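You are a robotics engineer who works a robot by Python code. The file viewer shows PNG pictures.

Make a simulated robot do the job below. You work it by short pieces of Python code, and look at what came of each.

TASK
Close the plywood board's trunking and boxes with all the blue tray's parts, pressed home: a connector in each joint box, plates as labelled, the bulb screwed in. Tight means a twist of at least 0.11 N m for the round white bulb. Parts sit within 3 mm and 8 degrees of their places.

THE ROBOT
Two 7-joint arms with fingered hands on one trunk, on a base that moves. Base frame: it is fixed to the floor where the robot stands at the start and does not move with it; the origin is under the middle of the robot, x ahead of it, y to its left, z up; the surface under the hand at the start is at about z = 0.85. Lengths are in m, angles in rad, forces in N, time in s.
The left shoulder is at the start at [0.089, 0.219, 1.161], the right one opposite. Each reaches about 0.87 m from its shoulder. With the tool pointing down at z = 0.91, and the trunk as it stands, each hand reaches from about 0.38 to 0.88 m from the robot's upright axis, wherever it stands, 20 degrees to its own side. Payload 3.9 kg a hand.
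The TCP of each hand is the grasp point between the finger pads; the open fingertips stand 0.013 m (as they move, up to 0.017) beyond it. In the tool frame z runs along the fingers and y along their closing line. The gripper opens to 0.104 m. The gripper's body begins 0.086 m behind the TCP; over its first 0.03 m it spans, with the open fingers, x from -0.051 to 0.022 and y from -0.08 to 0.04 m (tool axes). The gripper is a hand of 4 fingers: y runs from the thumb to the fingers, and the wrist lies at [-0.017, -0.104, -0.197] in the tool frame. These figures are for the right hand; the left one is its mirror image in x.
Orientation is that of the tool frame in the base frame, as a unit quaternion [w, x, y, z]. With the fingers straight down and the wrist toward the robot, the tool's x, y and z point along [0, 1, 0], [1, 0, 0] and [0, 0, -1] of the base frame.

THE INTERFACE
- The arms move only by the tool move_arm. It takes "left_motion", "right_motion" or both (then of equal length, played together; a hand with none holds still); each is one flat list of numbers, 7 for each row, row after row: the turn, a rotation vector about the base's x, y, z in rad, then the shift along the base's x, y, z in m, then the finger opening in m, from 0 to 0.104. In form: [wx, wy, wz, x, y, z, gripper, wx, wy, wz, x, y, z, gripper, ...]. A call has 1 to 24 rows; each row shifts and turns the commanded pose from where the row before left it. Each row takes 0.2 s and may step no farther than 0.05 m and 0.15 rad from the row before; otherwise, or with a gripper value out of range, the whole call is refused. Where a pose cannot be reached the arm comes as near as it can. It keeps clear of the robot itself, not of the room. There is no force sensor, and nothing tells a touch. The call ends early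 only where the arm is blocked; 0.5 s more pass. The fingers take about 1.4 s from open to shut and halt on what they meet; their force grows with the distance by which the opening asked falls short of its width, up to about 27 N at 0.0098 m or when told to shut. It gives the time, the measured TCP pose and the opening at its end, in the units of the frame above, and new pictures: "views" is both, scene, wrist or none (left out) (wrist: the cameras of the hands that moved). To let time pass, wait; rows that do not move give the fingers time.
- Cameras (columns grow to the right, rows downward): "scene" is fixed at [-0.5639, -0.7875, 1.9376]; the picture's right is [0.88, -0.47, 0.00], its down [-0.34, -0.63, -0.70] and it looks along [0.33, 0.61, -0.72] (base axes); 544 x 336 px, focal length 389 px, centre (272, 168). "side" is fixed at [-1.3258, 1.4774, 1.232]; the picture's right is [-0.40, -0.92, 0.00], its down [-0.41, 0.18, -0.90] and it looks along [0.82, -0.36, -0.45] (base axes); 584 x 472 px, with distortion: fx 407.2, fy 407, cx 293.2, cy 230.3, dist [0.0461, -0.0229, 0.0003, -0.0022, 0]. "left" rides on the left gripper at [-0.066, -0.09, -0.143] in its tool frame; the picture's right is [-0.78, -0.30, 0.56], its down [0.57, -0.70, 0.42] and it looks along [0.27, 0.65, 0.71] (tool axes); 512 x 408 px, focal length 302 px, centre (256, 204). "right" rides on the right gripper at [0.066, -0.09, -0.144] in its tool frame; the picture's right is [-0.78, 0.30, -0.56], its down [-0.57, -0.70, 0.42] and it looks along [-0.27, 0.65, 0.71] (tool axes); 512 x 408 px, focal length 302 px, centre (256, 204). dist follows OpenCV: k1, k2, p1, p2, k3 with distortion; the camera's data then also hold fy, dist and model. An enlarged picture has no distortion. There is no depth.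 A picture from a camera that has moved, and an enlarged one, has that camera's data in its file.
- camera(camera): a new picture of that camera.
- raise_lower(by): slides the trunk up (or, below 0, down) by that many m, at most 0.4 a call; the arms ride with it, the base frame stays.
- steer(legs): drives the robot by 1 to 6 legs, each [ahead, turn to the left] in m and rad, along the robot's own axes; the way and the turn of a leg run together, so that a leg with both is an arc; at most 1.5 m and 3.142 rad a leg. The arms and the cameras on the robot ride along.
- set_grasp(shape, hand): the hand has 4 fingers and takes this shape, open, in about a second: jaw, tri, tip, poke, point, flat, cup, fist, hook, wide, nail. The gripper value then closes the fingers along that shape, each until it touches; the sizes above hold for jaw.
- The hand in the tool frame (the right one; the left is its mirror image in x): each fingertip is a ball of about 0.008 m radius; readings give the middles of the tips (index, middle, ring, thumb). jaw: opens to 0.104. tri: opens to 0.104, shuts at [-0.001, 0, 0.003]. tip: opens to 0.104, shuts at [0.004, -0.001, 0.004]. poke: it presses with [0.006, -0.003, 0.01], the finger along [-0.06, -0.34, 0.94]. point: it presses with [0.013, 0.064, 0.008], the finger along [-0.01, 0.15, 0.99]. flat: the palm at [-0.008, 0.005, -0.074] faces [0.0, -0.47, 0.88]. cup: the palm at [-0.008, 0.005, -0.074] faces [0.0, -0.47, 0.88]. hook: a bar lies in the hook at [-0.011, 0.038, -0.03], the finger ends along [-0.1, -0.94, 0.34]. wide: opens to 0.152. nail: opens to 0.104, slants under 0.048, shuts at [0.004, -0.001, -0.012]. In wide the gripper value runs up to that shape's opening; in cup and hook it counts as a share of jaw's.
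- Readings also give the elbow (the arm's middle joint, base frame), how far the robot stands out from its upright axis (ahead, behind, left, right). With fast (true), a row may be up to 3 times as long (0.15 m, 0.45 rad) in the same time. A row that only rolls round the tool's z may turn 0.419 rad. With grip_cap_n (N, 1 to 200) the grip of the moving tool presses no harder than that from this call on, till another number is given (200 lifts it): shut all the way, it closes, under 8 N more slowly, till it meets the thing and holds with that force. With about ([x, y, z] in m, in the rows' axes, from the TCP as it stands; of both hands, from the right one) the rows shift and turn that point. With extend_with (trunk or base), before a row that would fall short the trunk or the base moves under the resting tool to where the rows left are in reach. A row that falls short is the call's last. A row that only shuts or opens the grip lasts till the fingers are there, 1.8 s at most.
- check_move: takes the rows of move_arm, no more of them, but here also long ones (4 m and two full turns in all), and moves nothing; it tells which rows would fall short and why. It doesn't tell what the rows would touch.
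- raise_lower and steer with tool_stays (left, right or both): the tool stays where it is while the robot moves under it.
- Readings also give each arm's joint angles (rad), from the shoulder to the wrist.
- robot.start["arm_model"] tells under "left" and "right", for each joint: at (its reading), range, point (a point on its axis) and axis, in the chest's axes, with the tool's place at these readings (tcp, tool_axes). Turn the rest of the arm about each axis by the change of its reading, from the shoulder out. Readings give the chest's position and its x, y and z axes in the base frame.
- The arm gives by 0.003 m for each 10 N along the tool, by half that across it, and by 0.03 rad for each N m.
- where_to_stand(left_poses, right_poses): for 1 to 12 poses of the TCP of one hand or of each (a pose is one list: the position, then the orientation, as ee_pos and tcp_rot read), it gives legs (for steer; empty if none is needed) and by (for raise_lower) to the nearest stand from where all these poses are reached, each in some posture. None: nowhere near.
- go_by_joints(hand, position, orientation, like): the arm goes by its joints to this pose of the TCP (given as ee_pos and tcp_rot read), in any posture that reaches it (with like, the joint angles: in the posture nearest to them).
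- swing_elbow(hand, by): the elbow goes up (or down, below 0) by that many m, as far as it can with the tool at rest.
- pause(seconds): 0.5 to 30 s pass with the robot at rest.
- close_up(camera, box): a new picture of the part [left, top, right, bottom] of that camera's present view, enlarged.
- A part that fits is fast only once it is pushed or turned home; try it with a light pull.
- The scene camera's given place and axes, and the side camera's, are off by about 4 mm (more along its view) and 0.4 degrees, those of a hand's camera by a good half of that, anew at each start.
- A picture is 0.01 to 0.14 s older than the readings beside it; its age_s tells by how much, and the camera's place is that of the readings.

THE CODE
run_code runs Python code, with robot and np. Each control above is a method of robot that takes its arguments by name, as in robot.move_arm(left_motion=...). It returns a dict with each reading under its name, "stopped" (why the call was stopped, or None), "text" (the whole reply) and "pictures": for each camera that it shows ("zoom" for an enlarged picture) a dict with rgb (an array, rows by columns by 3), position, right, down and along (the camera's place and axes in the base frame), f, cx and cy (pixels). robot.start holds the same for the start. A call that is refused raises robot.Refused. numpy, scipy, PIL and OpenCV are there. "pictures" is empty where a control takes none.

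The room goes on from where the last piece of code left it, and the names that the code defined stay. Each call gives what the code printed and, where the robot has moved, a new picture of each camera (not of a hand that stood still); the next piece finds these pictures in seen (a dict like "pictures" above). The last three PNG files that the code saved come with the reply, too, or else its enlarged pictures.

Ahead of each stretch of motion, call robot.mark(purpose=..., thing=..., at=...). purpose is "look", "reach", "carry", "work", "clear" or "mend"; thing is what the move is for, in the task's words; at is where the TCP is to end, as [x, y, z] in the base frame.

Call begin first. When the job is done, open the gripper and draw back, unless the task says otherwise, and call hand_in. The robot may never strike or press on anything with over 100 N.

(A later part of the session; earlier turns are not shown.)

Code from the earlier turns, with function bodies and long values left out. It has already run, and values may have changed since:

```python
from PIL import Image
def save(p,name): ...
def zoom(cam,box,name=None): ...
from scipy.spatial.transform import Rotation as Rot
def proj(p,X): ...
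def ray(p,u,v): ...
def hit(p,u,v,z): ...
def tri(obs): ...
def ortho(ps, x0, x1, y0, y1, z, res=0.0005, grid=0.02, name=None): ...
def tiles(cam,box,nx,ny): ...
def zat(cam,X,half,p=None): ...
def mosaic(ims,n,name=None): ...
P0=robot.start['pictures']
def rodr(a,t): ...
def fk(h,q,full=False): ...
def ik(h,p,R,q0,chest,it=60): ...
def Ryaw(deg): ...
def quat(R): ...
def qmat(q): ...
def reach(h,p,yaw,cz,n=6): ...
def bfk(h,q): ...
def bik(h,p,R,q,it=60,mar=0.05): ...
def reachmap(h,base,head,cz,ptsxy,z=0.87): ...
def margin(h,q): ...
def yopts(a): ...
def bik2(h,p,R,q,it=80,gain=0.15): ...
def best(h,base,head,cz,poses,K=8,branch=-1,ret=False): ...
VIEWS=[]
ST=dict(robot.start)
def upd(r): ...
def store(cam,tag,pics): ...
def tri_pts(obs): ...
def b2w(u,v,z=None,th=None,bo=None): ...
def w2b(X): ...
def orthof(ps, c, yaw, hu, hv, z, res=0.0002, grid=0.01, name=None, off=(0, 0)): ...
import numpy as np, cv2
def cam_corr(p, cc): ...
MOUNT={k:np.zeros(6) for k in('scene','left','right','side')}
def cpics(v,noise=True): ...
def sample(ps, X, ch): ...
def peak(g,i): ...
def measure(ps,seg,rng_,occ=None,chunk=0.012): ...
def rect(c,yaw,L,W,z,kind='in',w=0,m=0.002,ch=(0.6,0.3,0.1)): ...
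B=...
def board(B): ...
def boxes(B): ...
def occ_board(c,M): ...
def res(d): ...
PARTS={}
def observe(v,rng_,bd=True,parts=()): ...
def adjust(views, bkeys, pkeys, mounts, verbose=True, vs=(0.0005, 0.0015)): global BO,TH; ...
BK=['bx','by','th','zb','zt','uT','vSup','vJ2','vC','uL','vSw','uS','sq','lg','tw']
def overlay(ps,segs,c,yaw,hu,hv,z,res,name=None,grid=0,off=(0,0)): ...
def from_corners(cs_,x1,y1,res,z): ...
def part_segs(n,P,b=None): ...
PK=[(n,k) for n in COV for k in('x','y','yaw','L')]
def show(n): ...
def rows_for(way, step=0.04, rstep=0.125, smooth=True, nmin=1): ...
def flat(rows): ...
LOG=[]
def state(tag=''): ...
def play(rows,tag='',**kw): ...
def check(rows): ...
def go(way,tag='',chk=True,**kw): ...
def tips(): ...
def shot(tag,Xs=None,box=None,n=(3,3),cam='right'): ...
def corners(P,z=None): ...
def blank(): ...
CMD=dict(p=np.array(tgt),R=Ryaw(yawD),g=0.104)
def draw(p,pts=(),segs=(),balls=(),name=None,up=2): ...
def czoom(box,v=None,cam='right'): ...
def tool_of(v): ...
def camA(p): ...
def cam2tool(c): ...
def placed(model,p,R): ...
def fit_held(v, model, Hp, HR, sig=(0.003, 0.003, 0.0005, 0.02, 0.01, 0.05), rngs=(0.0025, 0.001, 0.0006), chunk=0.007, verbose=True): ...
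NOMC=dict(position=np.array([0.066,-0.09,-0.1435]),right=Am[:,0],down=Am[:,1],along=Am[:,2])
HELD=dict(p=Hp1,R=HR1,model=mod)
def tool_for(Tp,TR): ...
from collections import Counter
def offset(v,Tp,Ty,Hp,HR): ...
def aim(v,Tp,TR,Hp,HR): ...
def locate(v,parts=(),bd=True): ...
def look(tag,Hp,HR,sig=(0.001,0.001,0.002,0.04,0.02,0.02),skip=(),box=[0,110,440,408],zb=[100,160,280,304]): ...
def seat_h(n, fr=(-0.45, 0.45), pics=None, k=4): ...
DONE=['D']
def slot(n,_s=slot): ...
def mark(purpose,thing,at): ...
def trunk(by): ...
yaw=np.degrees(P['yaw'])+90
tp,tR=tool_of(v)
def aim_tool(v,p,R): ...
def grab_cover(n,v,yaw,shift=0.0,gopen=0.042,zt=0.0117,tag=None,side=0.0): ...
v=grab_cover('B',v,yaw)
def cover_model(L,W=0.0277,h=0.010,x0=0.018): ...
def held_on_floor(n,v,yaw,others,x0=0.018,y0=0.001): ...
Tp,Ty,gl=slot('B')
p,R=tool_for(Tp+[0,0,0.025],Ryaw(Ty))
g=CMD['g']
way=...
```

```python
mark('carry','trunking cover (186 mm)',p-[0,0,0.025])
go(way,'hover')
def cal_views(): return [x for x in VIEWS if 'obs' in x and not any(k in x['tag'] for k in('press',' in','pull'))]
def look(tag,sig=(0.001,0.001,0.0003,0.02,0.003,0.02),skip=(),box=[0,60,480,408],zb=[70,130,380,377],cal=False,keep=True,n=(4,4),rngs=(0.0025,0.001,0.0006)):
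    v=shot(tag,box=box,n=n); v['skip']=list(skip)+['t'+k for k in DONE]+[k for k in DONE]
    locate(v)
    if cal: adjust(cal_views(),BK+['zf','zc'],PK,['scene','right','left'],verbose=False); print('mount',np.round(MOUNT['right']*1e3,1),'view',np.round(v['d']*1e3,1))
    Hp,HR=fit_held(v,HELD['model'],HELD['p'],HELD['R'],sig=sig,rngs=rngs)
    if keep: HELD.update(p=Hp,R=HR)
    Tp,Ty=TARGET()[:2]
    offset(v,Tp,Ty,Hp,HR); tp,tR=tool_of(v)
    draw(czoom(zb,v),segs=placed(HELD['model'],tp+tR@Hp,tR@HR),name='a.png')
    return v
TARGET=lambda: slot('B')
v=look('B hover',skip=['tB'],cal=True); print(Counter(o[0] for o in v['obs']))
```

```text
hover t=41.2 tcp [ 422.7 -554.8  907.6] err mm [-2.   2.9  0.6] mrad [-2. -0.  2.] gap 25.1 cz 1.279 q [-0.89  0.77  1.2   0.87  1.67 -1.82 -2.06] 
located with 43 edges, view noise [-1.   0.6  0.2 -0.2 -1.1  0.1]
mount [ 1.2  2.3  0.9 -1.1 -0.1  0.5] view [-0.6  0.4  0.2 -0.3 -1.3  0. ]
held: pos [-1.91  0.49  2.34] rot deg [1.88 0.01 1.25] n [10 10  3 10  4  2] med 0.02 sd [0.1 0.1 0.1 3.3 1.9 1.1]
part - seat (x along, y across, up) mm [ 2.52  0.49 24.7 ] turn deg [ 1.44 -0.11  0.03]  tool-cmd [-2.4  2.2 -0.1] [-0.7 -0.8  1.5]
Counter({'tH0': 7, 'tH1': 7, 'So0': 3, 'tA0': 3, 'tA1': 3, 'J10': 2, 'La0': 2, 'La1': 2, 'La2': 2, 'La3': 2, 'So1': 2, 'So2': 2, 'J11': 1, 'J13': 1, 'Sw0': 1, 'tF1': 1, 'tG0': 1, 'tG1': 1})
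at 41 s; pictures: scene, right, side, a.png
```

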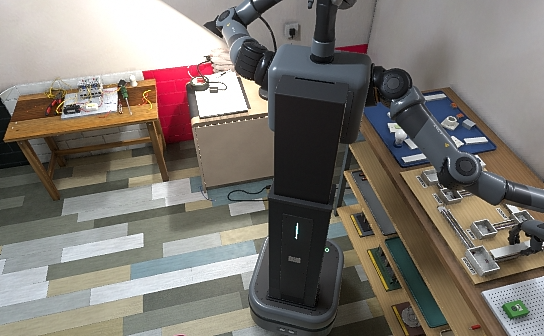

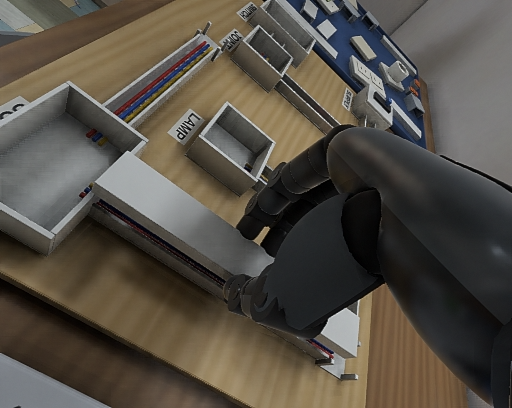

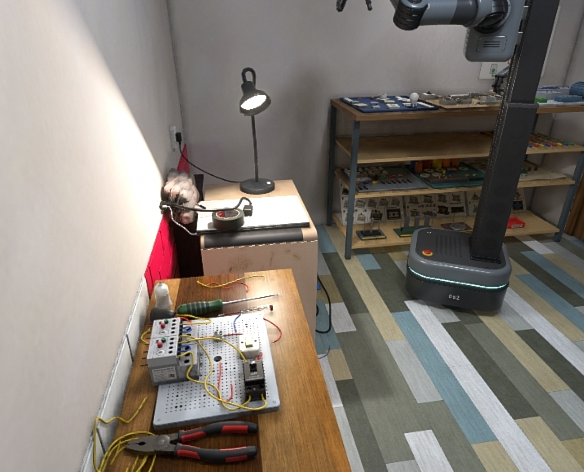

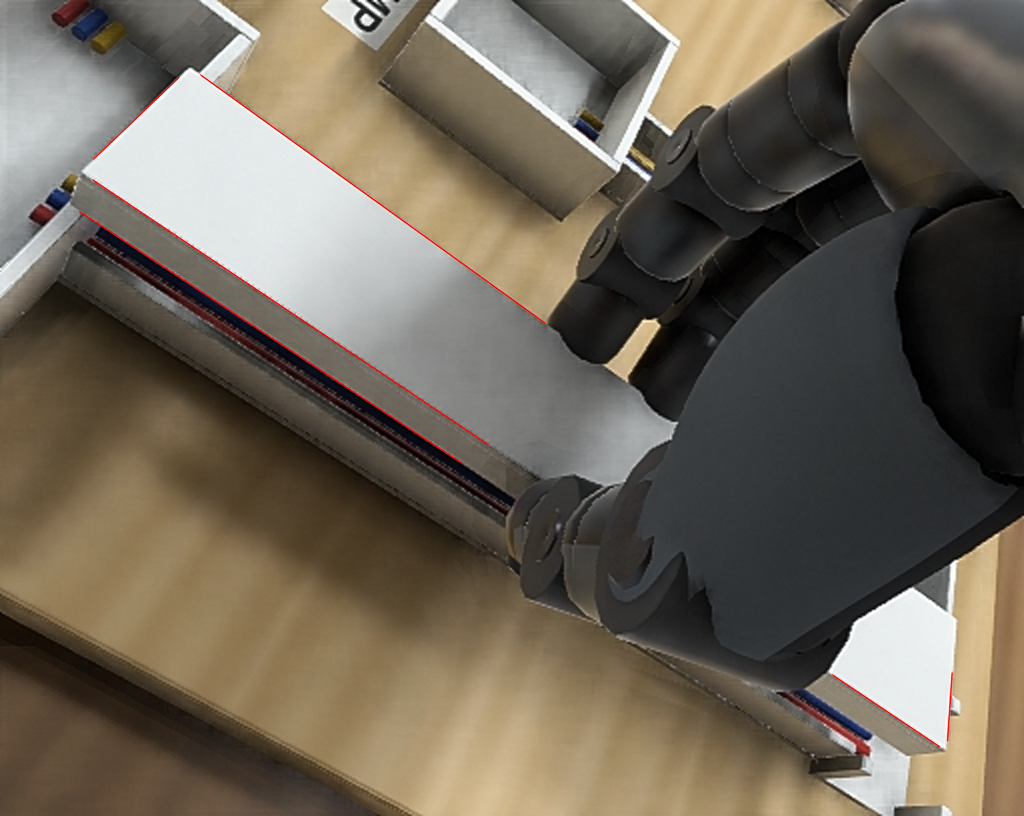

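```python
def aimH(v,dz=0,dx=0,dy=0):
    Tp,Ty=TARGET()[:2]; TR=Ryaw(Ty)
    p,R=aim(v,Tp+TR[:,0]*dx+TR[:,1]*dy,TR,HELD['p'],HELD['R']); return p+[0,0,dz],R
p,R=aimH(v,dx=-0.0004)
go([(p+[0,0,0.0225],R,g),(p+[0,0,0.0115],R,g)],'low',step=0.006,smooth=False,nmin=3)
v=look('B low',skip=['tB'],cal=True)
```

```text
low t=42.4 tcp [ 426.5 -559.4  893.6] err mm [-1.  -0.5 -0.2] mrad [ 1. -3.  2.] gap 25.1 cz 1.279 q [-0.83  0.85  1.17  0.68  1.65 -1.83 -2.15] 
located with 52 edges, view noise [-1.   0.8 -1.5 -1.5 -2.6 -0.8]
mount [ 1.1  2.   0.5 -1.2 -0.5  0.3] view [-0.6  0.5 -0.9 -1.2 -2.2 -0.8]
held: pos [-1.47  0.41  2.08] rot deg [ 1.77 -0.03  1.26] n [ 9 10  3 10  4  2] med 0.01 sd [0.1 0.1 0.1 3.4 2.  1.1]
part - seat (x along, y across, up) mm [-1.19 -0.93 10.59] turn deg [-0.17  0.03 -0.  ]  tool-cmd [-1.4  1.7 -0.8] [ 0.7 -0.1  1.9]
at 42 s; pictures: scene, right, side, a.png
```

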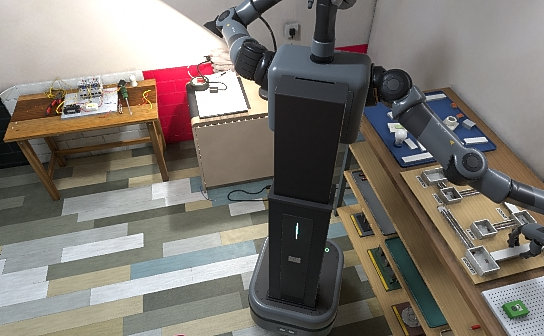

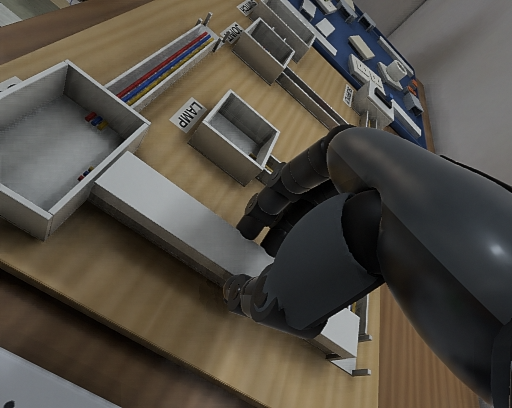

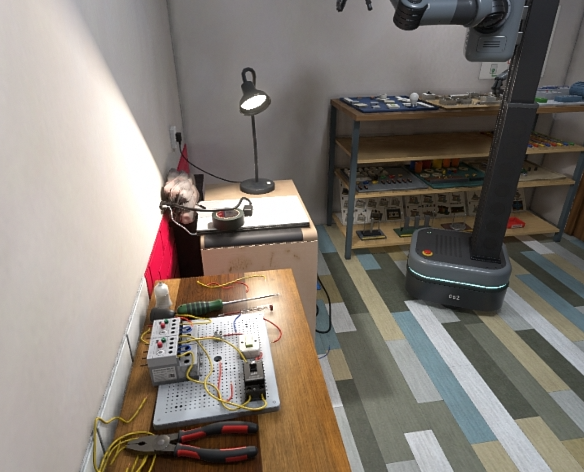

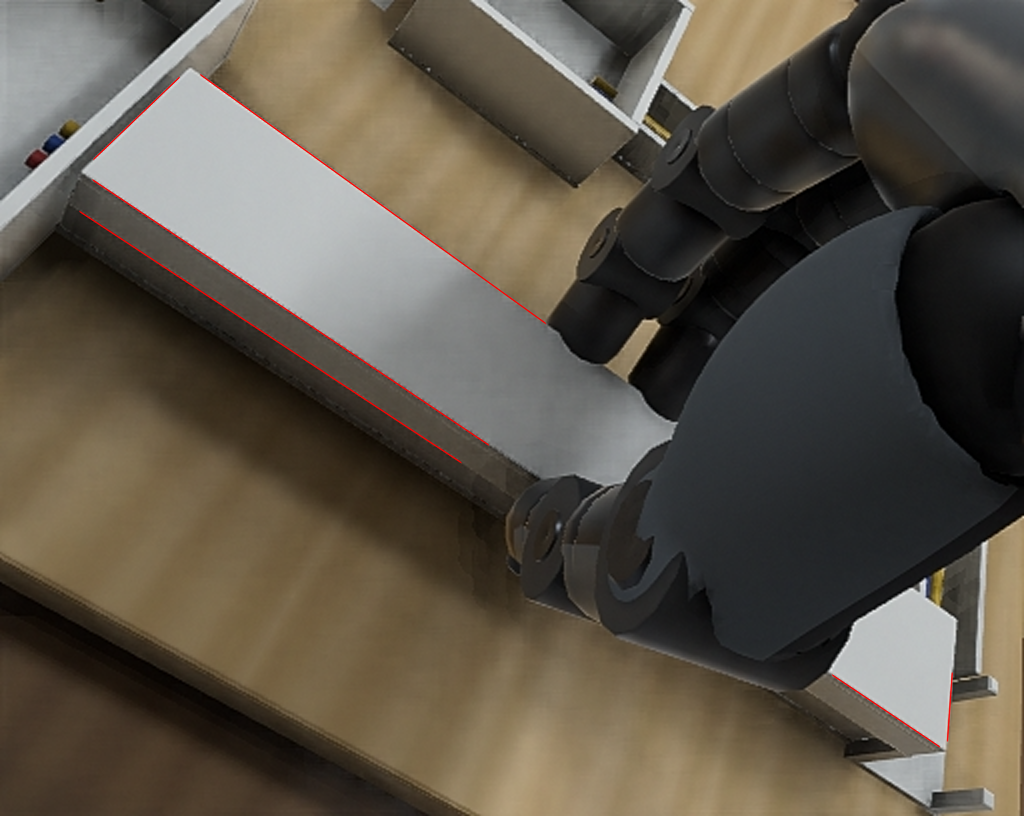

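```python
def recal(verbose=False):
    n0=cam_corr(NOMC,[MOUNT['right']]); A0=camA(n0)
    pc=A0.T@(HELD['p']-n0['position']); Rc=A0.T@HELD['R']
    adjust(cal_views(),BK+['zf','zc'],PK,['scene','right','left'],verbose=verbose)
    n1=cam_corr(NOMC,[MOUNT['right']]); A1=camA(n1); HELD.update(p=n1['position']+A1@pc,R=A1@Rc)
def look(tag,sig=(0.001,0.001,0.0003,0.02,0.003,0.02),skip=(),box=[0,60,480,408],zb=[70,130,380,377],cal=False,keep=True,n=(4,4),rngs=(0.0025,0.001,0.0006)):
    v=shot(tag,box=box,n=n); v['skip']=list(skip)+['t'+k for k in DONE]+[k for k in DONE]
    locate(v)
    if cal: recal(); print('mount',np.round(MOUNT['right']*1e3,1),'view',np.round(v['d']*1e3,1))
    Hp,HR=fit_held(v,HELD['model'],HELD['p'],HELD['R'],sig=sig,rngs=rngs)
    if keep: HELD.update(p=Hp,R=HR)
    Tp,Ty=TARGET()[:2]
    offset(v,Tp,Ty,Hp,HR); tp,tR=tool_of(v)
    draw(czoom(zb,v),segs=placed(HELD['model'],tp+tR@Hp,tR@HR),name='a.png')
    return v
p,R=aimH(v,dx=0.0001)
mark('work','trunking cover (186 mm)',p)
play([(p+[0,0,0.0105],R,g),(p+[0,0,0.009],R,g),(p+[0,0,0.006],R,g),(p+[0,0,0.003],R,g)],'in')
LOOSE=(0.001,0.001,0.002,0.04,0.02,0.02)
v=look('B in',skip=['tB'],sig=LOOSE,keep=False)
```

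```text
in t=43.6 tcp [ 424.5 -557.1  886. ] err mm [-1.9  0.6 -0.2] mrad [ 2. -1.  0.] gap 25.0 cz 1.279 q [-0.82  0.85  1.16  0.68  1.64 -1.82 -2.16] 
located with 53 edges, view noise [ 0.4 -0.7 -0.6 -0.4  0.2 -0.4]
held: pos [0.79 0.43 1.94] rot deg [ 2.18 -1.2   0.78] n [10 10  3 10  4] med 0.01 sd [0.1 0.3 0.5 3.9 7.5 4.1]
part - seat (x along, y across, up) mm [2.68 0.04 2.98] turn deg [ 0.33 -1.12  0.39]  tool-cmd [-1.7  1.9 -1. ] [2.2 0.8 0.6]
at 44 s; pictures: scene, right, side, a.png
```

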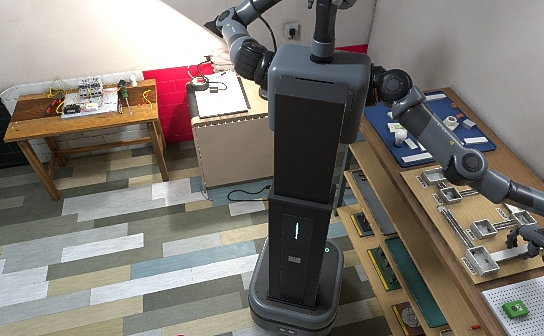

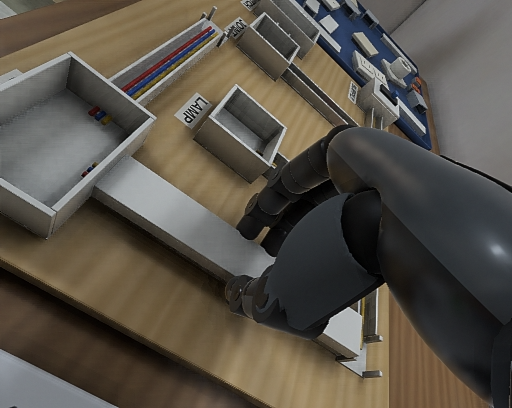

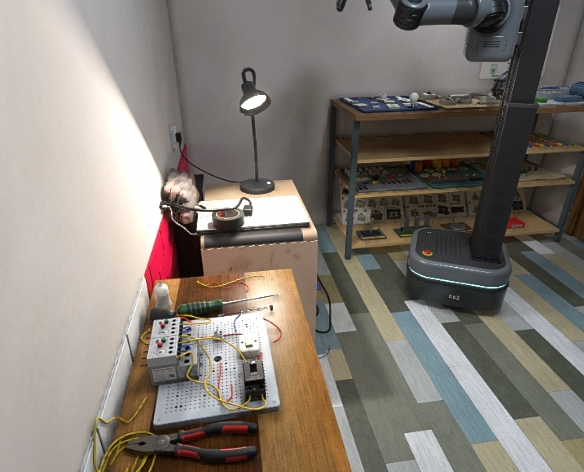

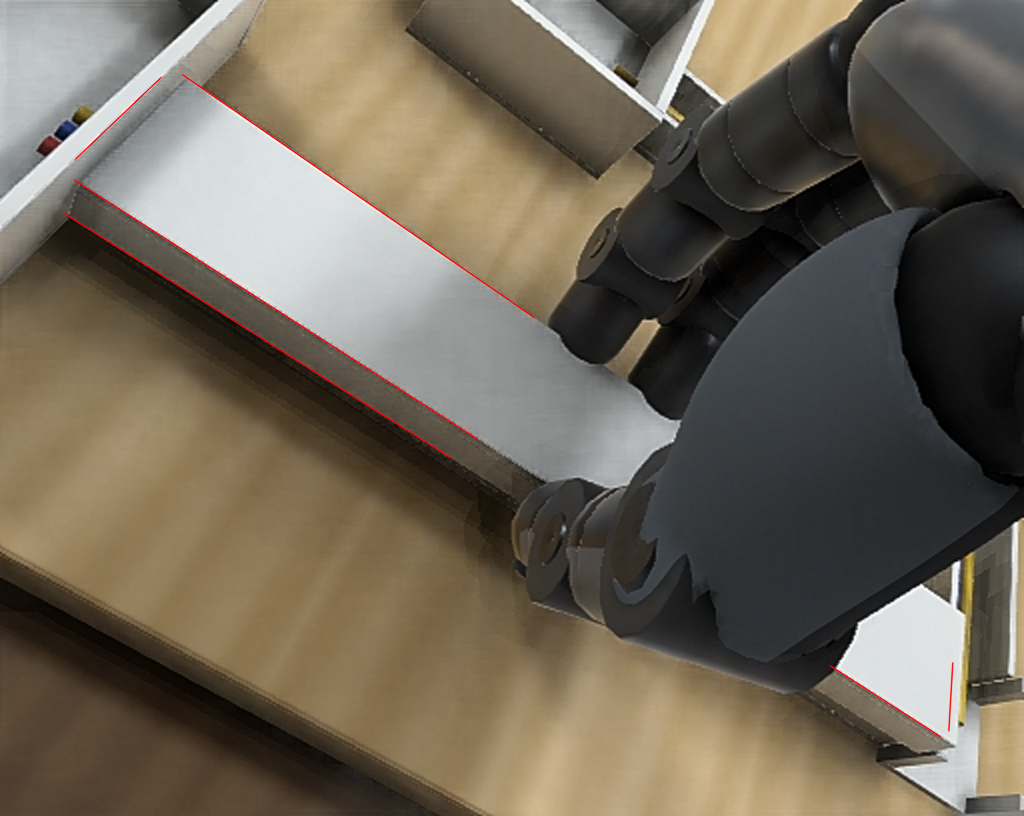

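```python
m2=[s for i,s in enumerate(HELD['model']) if i!=2]
Hp,HR=fit_held(v,m2,HELD['p'],HELD['R'],sig=(0.0005,0.001,0.002,0.04,0.04,0.02),rngs=(0.003,0.002,0.0006))
Tp,Ty=TARGET()[:2]; pp,RR=offset(v,Tp,Ty,Hp,HR)
for s in(1,-1): print('end',s,'height',(pp+RR[:,0]*s*0.093)[2]-Tp[2])
tp,tR=tool_of(v)
draw(czoom([305,300,400,385],v),segs=placed(m2,tp+tR@Hp,tR@HR),name='a.png')
save(zoom('scene',[505,200,544,236]),'b.png')
save(zoom('right',[70,130,160,210]),'c.png')
```

```text
held: pos [-1.46  0.39  1.86] rot deg [ 2.11 -1.33  0.85] n [10 10  9  4  2] med 0.01 sd [0.5 0.2 0.3 3.9 3.7 2. ]
part - seat (x along, y across, up) mm [0.44 0.04 3.06] turn deg [ 0.25 -1.24  0.31]  tool-cmd [-1.7  1.9 -1. ] [2.2 0.8 0.6]
end 1 height 0.0010443090384733011
end -1 height 0.005080006831517991
at 44 s; pictures: a.png, b.png, c.png
```

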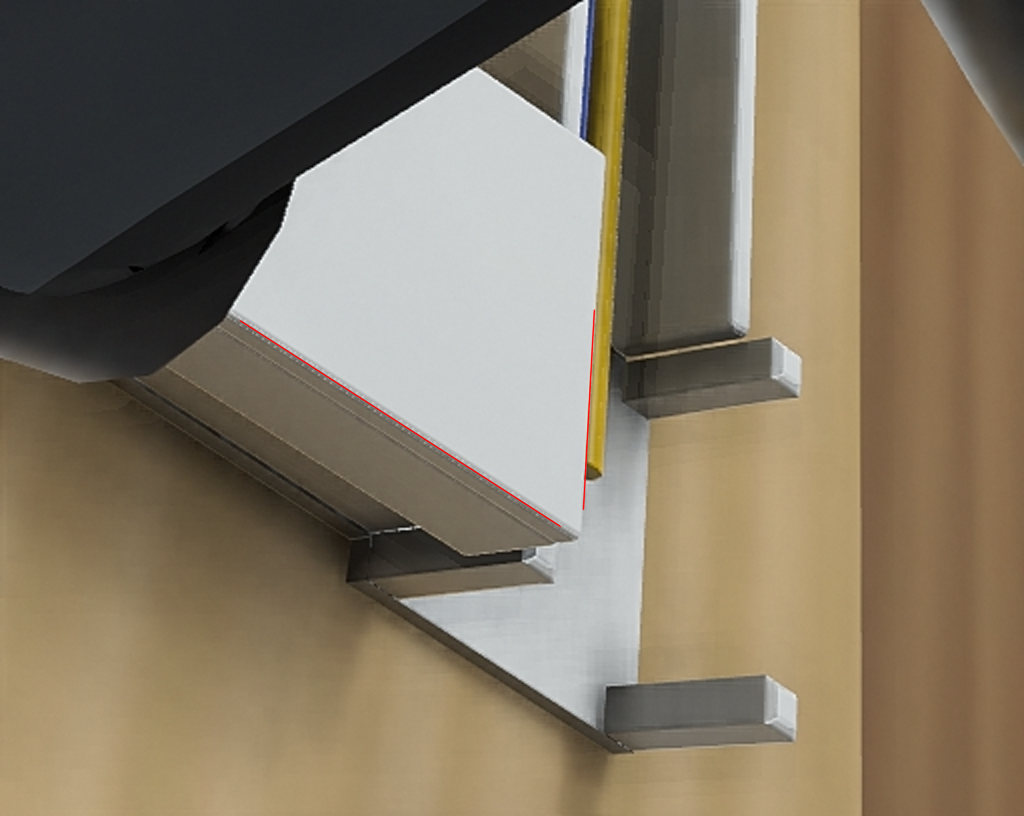

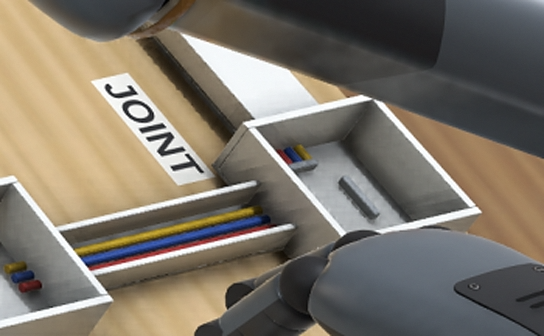

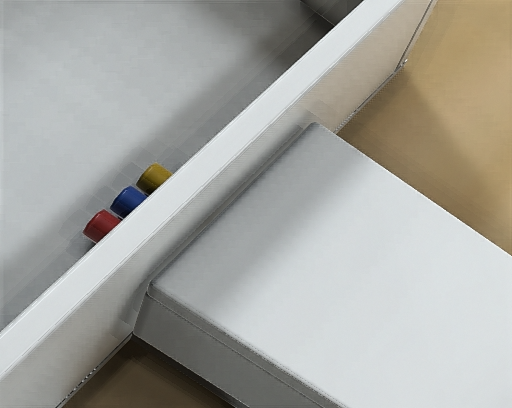

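```python
HELD['model']=m2; HELD.update(p=Hp,R=HR)
play([(p+[0,0,z],R,g) for z in (0,-0.004,-0.008,-0.012,-0.015)],'press')
HELD['p']=HELD['p']+[0,0,-0.003]; HELD['R']=Rot.from_rotvec([0.01,0.02,0]).as_matrix()@HELD['R']
v=look('B press',skip=['tB'],sig=(0.0005,0.001,0.002,0.04,0.04,0.02),keep=True,rngs=(0.003,0.002,0.0006))
def ends(v,L):
    Tp,Ty=TARGET()[:2]; tp,tR=tool_of(v); pp=tp+tR@HELD['p'];RR=tR@HELD['R']
    print('end heights (+x,-x)',[round(((pp+RR[:,0]*s*L/2)[2]-Tp[2])*1e3,2) for s in(1,-1)])
ends(v,0.186); seat_h('B',(0.2,0.4),k=2);
```

```text
press t=45.0 tcp [ 425.4 -555.8  879.9] err mm [-1.   1.9 11.7] mrad [-3. -5.  2.] gap 25.5 cz 1.278 q [-0.78  0.89  1.14  0.57  1.62 -1.81 -2.22] 
located with 54 edges, view noise [-0.3  0.9  0.8 -0.  -0.7  0.8]
held: pos [-1.49 -0.12 -1.57] rot deg [2.38 0.22 1.16] n [10 10 10  4  2] med 0.01 sd [0.5 0.1 0.3 3.8 3.6 2. ]
part - seat (x along, y across, up) mm [0.48 0.07 0.01] turn deg [0.71 0.01 0.26]  tool-cmd [-1.6  2.5 10.5] [-2.  -3.5  4.7]
end heights (+x,-x) [np.float64(0.03), np.float64(-0.02)]
seat B [[-0.6, 0.19], [-0.93, -0.33]]
at 45 s; pictures: scene, right, left, side, a.png
```

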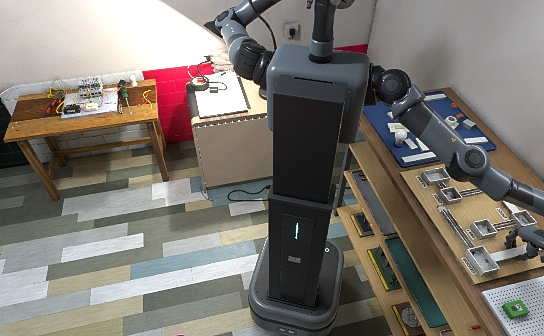

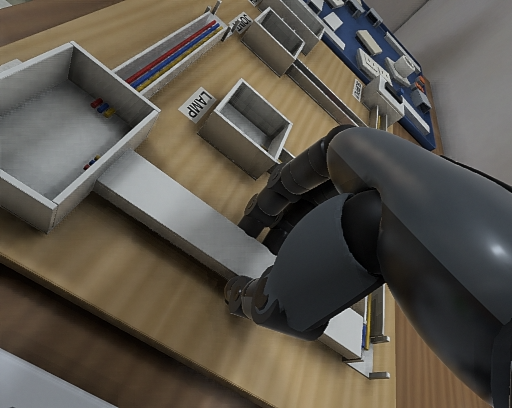

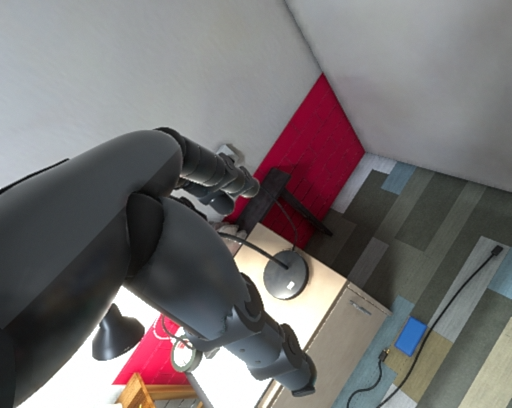

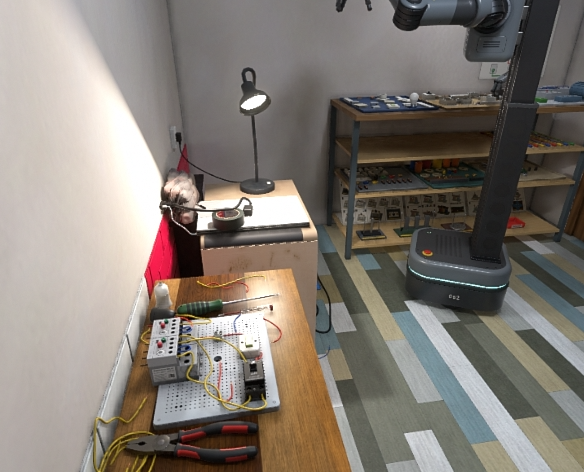

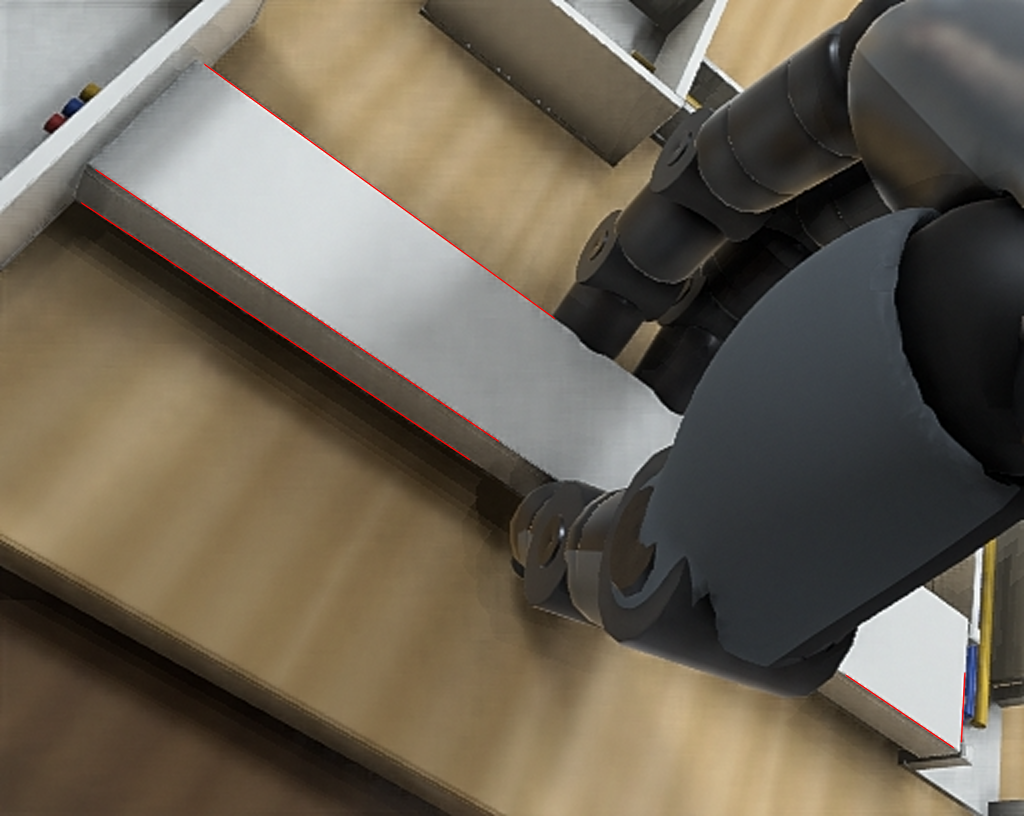

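```python
play([(p+[0,0,z],R,g) for z in (-0.006,0.002)],'pull')
HELD['p']=HELD['p']+[0,0,0.003]
v=look('B pull',skip=['tB'],sig=(0.0005,0.001,0.002,0.04,0.04,0.02),keep=True,rngs=(0.003,0.002,0.0006))
ends(v,0.186); seat_h('B',(0.2,0.4),k=2);
```

```text
pull t=45.9 tcp [ 426.3 -557.1  882.7] err mm [-0.1  0.6 -2.5] mrad [ 2. -1.  0.] gap 24.0 cz 1.278 q [-0.82  0.84  1.16  0.68  1.64 -1.81 -2.16] 
located with 54 edges, view noise [-0.  -0.  -0.7 -0.4 -1.  -0.3]
held: pos [-1.49 -0.04  1.52] rot deg [ 2.55 -0.15  0.96] n [ 9  7 10  4  2] med 0.01 sd [0.5 0.1 0.3 4.3 3.7 2. ]
part - seat (x along, y across, up) mm [0.7  0.06 0.09] turn deg [ 0.71 -0.03  0.22]  tool-cmd [-1.9  2.4 -3.3] [2.2 1.4 0.6]
end heights (+x,-x) [np.float64(0.04), np.float64(0.13)]
seat B [[-0.51, 0.15], [-0.86, -0.32]]
at 46 s; pictures: scene, right, left, side, a.png
```

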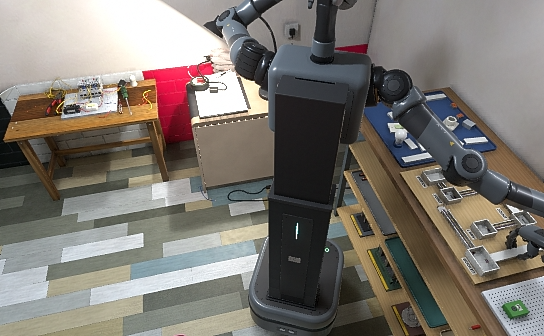

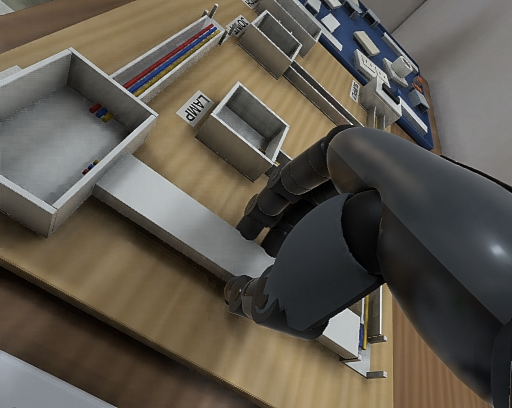

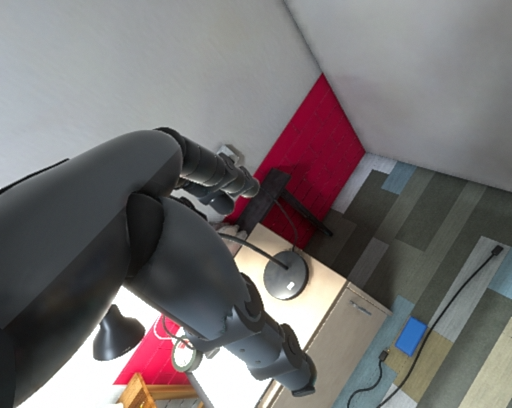

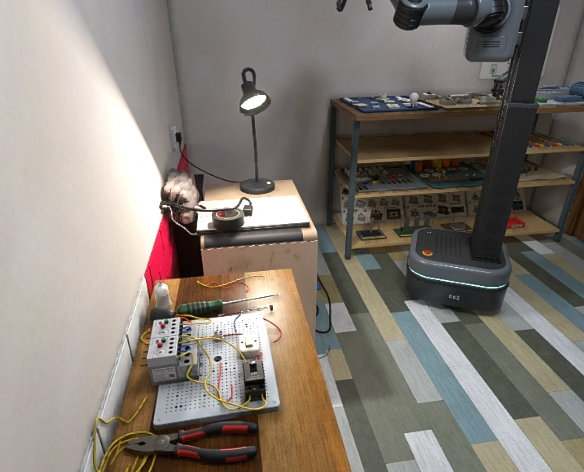

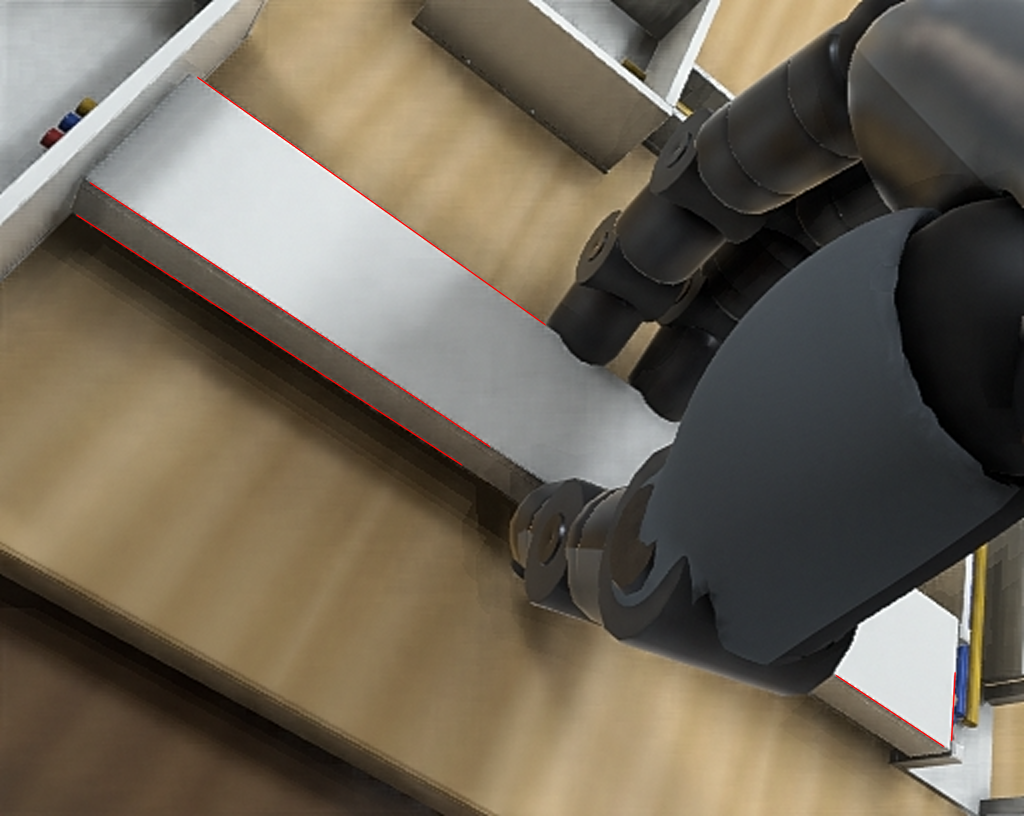

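```python
DONE.append('B')
P=PARTS['A']; yaw=np.degrees(P['yaw'])+90; gp=np.array([P['x'],P['y'],B['zf']+0.0125]); print(yaw,gp)
def toff(R): return R[:,0]*0.0015+R[:,1]*0.0015   # usual tool-cmd offset
mark('clear','trunking cover (186 mm)',CMD['p']+[0,0,0.04])
play([(CMD['p'],CMD['R'],0.038)],'open')
mark('reach','trunking cover (135 mm)',gp)
R=Ryaw(yaw)
go([(CMD['p']+[0,0,0.04],CMD['R'],0.038),(np.array([0.52,-0.44,0.955]),CMD['R'],0.038),(gp+[-0.03,-0.05,0.085],R,0.037),(gp-toff(R)+[0,0,0.025],R,0.037)],'pre')
def pre_look(tag,parts,box=[0,40,420,408]):
    v=shot(tag,box=box,n=(4,4)); locate(v,parts=parts,bd=False); recal()
    tp,tR=tool_of(v); print('tool-cmd',np.round((tp-CMD['p'])*1e3,1),np.round(Rot.from_matrix(tR@CMD['R'].T).as_rotvec()*1e3,1))
    return v
v=pre_look('A pre',['A']); show('A')
orthof(cpics(v),(P['x'],P['y']),P['yaw'],0.09,0.05,B['zc'],0.0002,0.01,'a.png');
```

```text
75.68387001703314 [0.80906534 0.19941731 0.8667542 ]
open t=47.4 tcp [ 424.7 -556.   884. ] err mm [-1.7  1.7 -1.2] mrad [-0. -1.  0.] gap 37.8 cz 1.278 q [-0.82  0.84  1.16  0.68  1.64 -1.82 -2.16] 
pre t=54.2 tcp [808.2 196.8 890.1] err mm [-1.9 -0.8 -1.7] mrad [-4. -3. -5.] gap 38.1 cz 1.276 q [ 0.77  0.72 -0.19  0.68  1.19 -1.06 -0.85] 
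located with 3 edges, view noise [ 0.2 -0.3  0.1  0.6  0.3 -0.3]
tool-cmd [-1.9  1.7 -2.7] [-1.5 -0.5 -1.2]
A {'x': 809.1, 'y': 199.3, 'yaw': -14.3, 'L': 134.5, 'W': 27.7, 'z': 865.0}
at 54 s; pictures: scene, right, side, a.png
```

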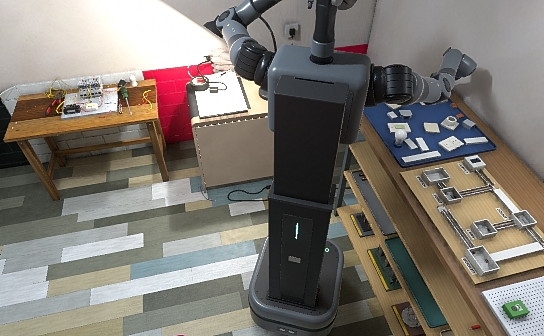

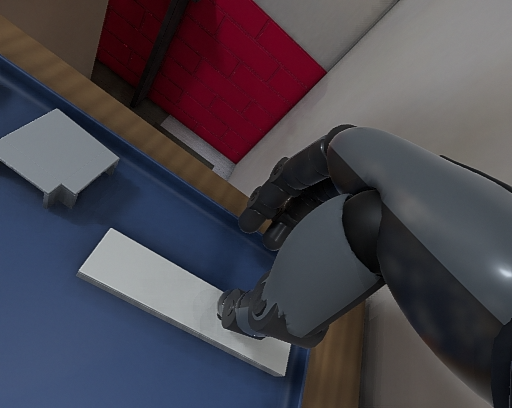

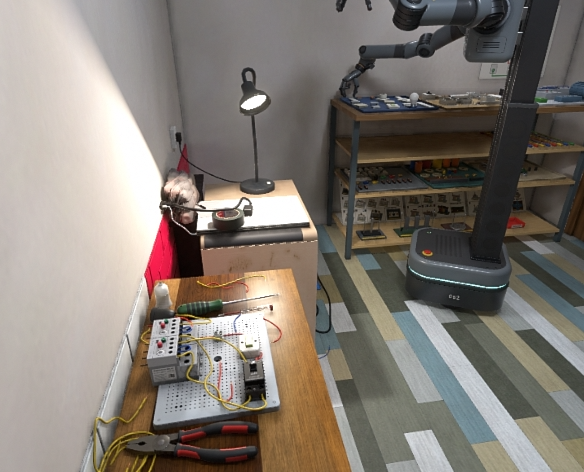

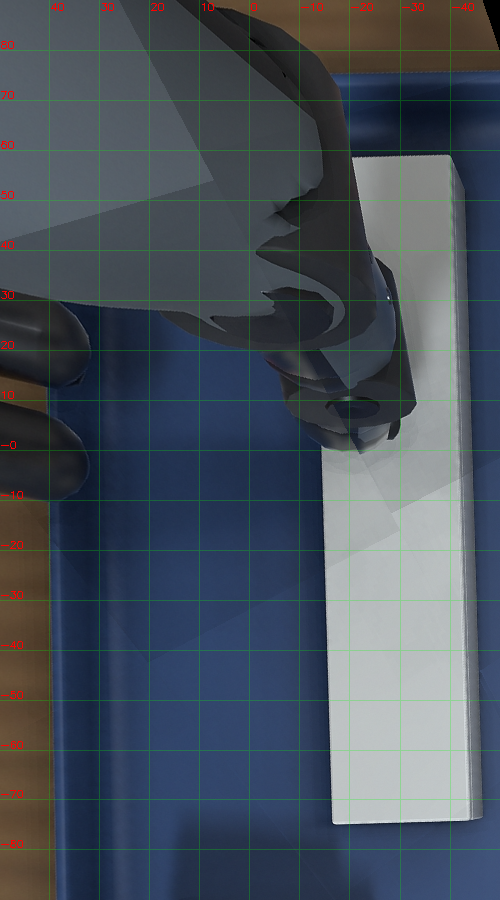

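```python
import glob
vs=store('scene','now',tiles('scene',[356,84,504,172],2,2))
segs=[s for n in 'ACEFGH' for s in list(part_segs(n,PARTS[n]).values())[:4]]
overlay(cpics(vs),segs,(0,0),0,0.25,0.24,B['zc'],0.0005,'a.png',off=(0.64,0.06))
VIEWS.pop()
fs=sorted(glob.glob('pics/*_scene.png'),key=lambda f:int(f.split('/')[1].split('_')[0])); print(fs[-10:])
mosaic([cv2.resize(np.array(Image.open(f))[80:135,390:480],None,fx=4,fy=4,interpolation=cv2.INTER_CUBIC) for f in fs[-12:]],3,'b.png')
fs=sorted(glob.glob('pics/*_side.png'),key=lambda f:int(f.split('/')[1].split('_')[0]))
mosaic([cv2.resize(np.array(Image.open(f))[80:120,330:400],None,fx=5,fy=5,interpolation=cv2.INTER_CUBIC) for f in fs[-12:]],3,'c.png');
```

```text
['pics/296_scene.png', 'pics/301_scene.png', 'pics/345_scene.png', 'pics/348_scene.png', 'pics/369_scene.png', 'pics/390_scene.png', 'pics/410_scene.png', 'pics/435_scene.png', 'pics/457_scene.png', 'pics/479_scene.png']
at 54 s; pictures: a.png, b.png, c.png
```

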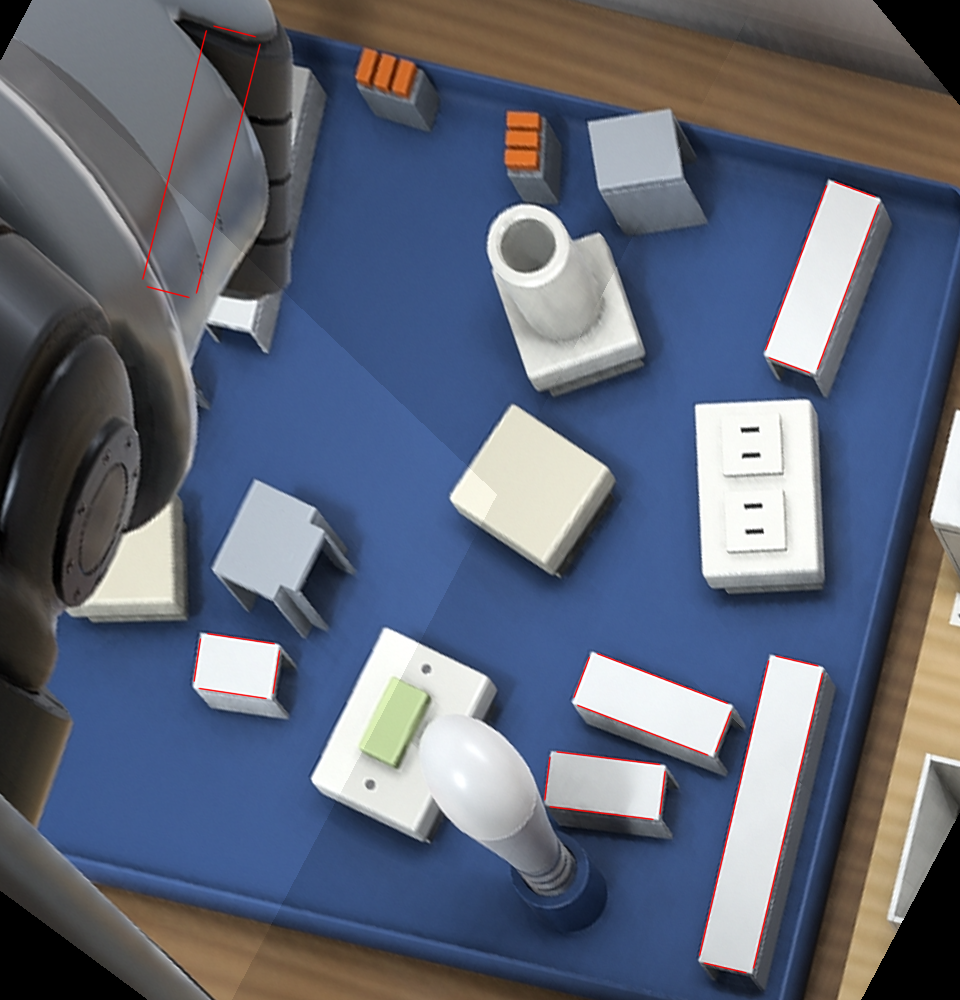

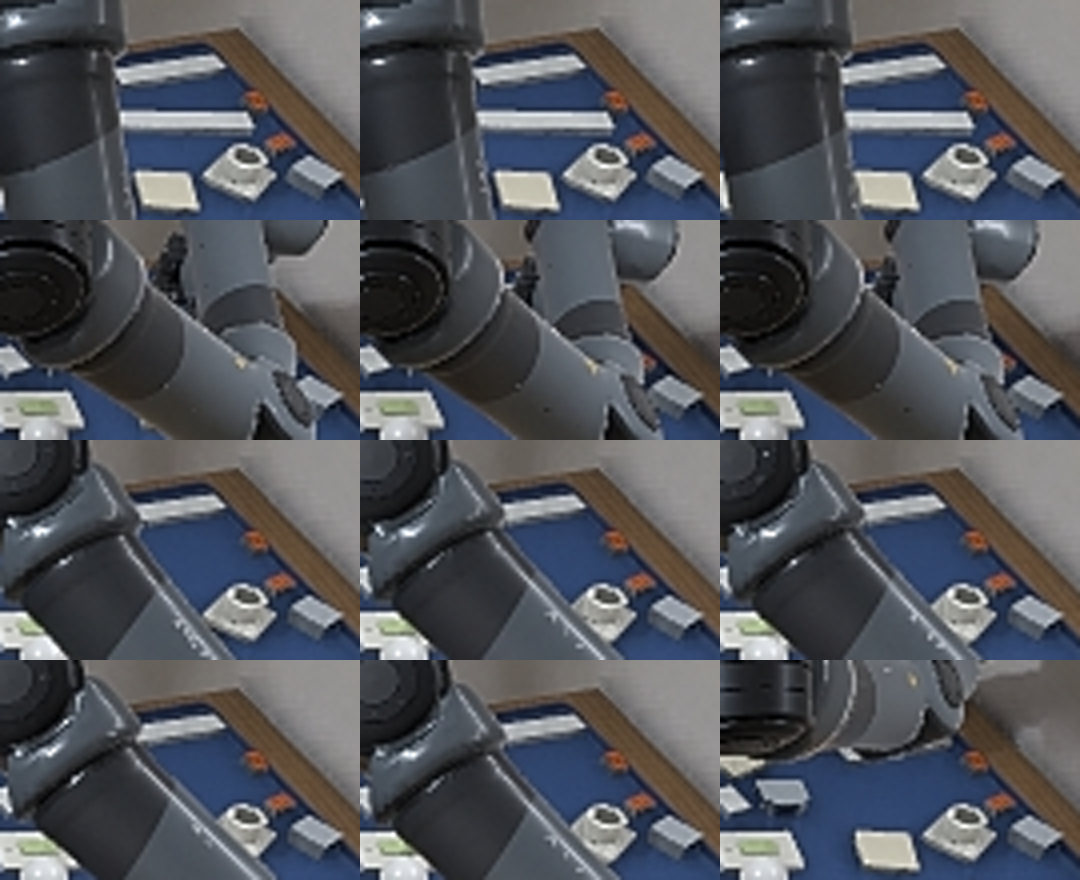

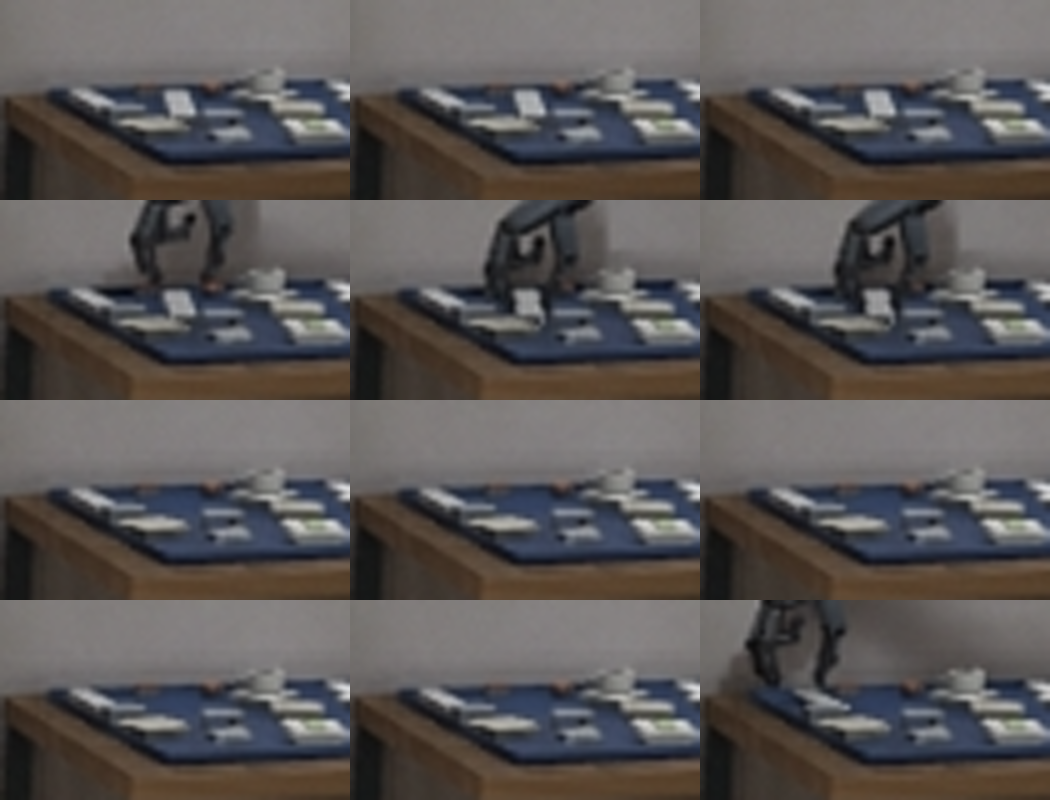

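```python
_c=dict(CMD); CMD.update(p=LOG[-2][1],R=LOG[-2][2],g=0.038)
rr=rows_for([(CMD['p']+[0,0,0.04],CMD['R'],0.038),(np.array([0.52,-0.44,0.955]),CMD['R'],0.038),(gp+[-0.03,-0.05,0.085],R,0.037),(gp-toff(R)+[0,0,0.025],R,0.037)])
CMD.update(_c); print(len(rr),np.round([r[0] for r in rr[-6:]],3))
# a moved part gets a new name so that old views keep their meaning
PARTS['a']=dict(PARTS['A']); Pa=PARTS['a']; e=np.array([np.cos(P['yaw']),np.sin(P['yaw'])]); f=np.array([-e[1],e[0]])
Pa['x'],Pa['y']=np.array([P['x'],P['y']])-0.0078*e-0.0285*f; Pa['yaw']+=np.radians(0.9)
v['d']=np.zeros(6)
for rg in (0.003,0.001):
    observe(v,rg,bd=False,parts=['a']); adjust([v],[],[('a',k) for k in('x','y','yaw')],[],verbose=False)
show('a'); print(len(v['obs']),v['d']*1e3); recal()
tp,tR=tool_of(v); print('tool-cmd',np.round((tp-CMD['p'])*1e3,1))
draw(czoom([60,200,320,407],v),segs=list(part_segs('a',Pa).values()),name='a.png');
```

```text
25 [[0.744 0.07  0.952]
 [0.759 0.105 0.952]
 [0.775 0.138 0.949]
 [0.789 0.165 0.932]
 [0.804 0.188 0.904]
 [0.81  0.198 0.892]]
a {'x': 795.0, 'y': 173.4, 'yaw': -12.7, 'L': 134.5, 'W': 27.7, 'z': 865.0}
11 [ 0.14078908 -0.10664976 -0.17992385  0.20528459  0.17913915  0.0582699 ]
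tool-cmd [-1.9  1.5 -2.6]
at 54 s; pictures: a.png
```

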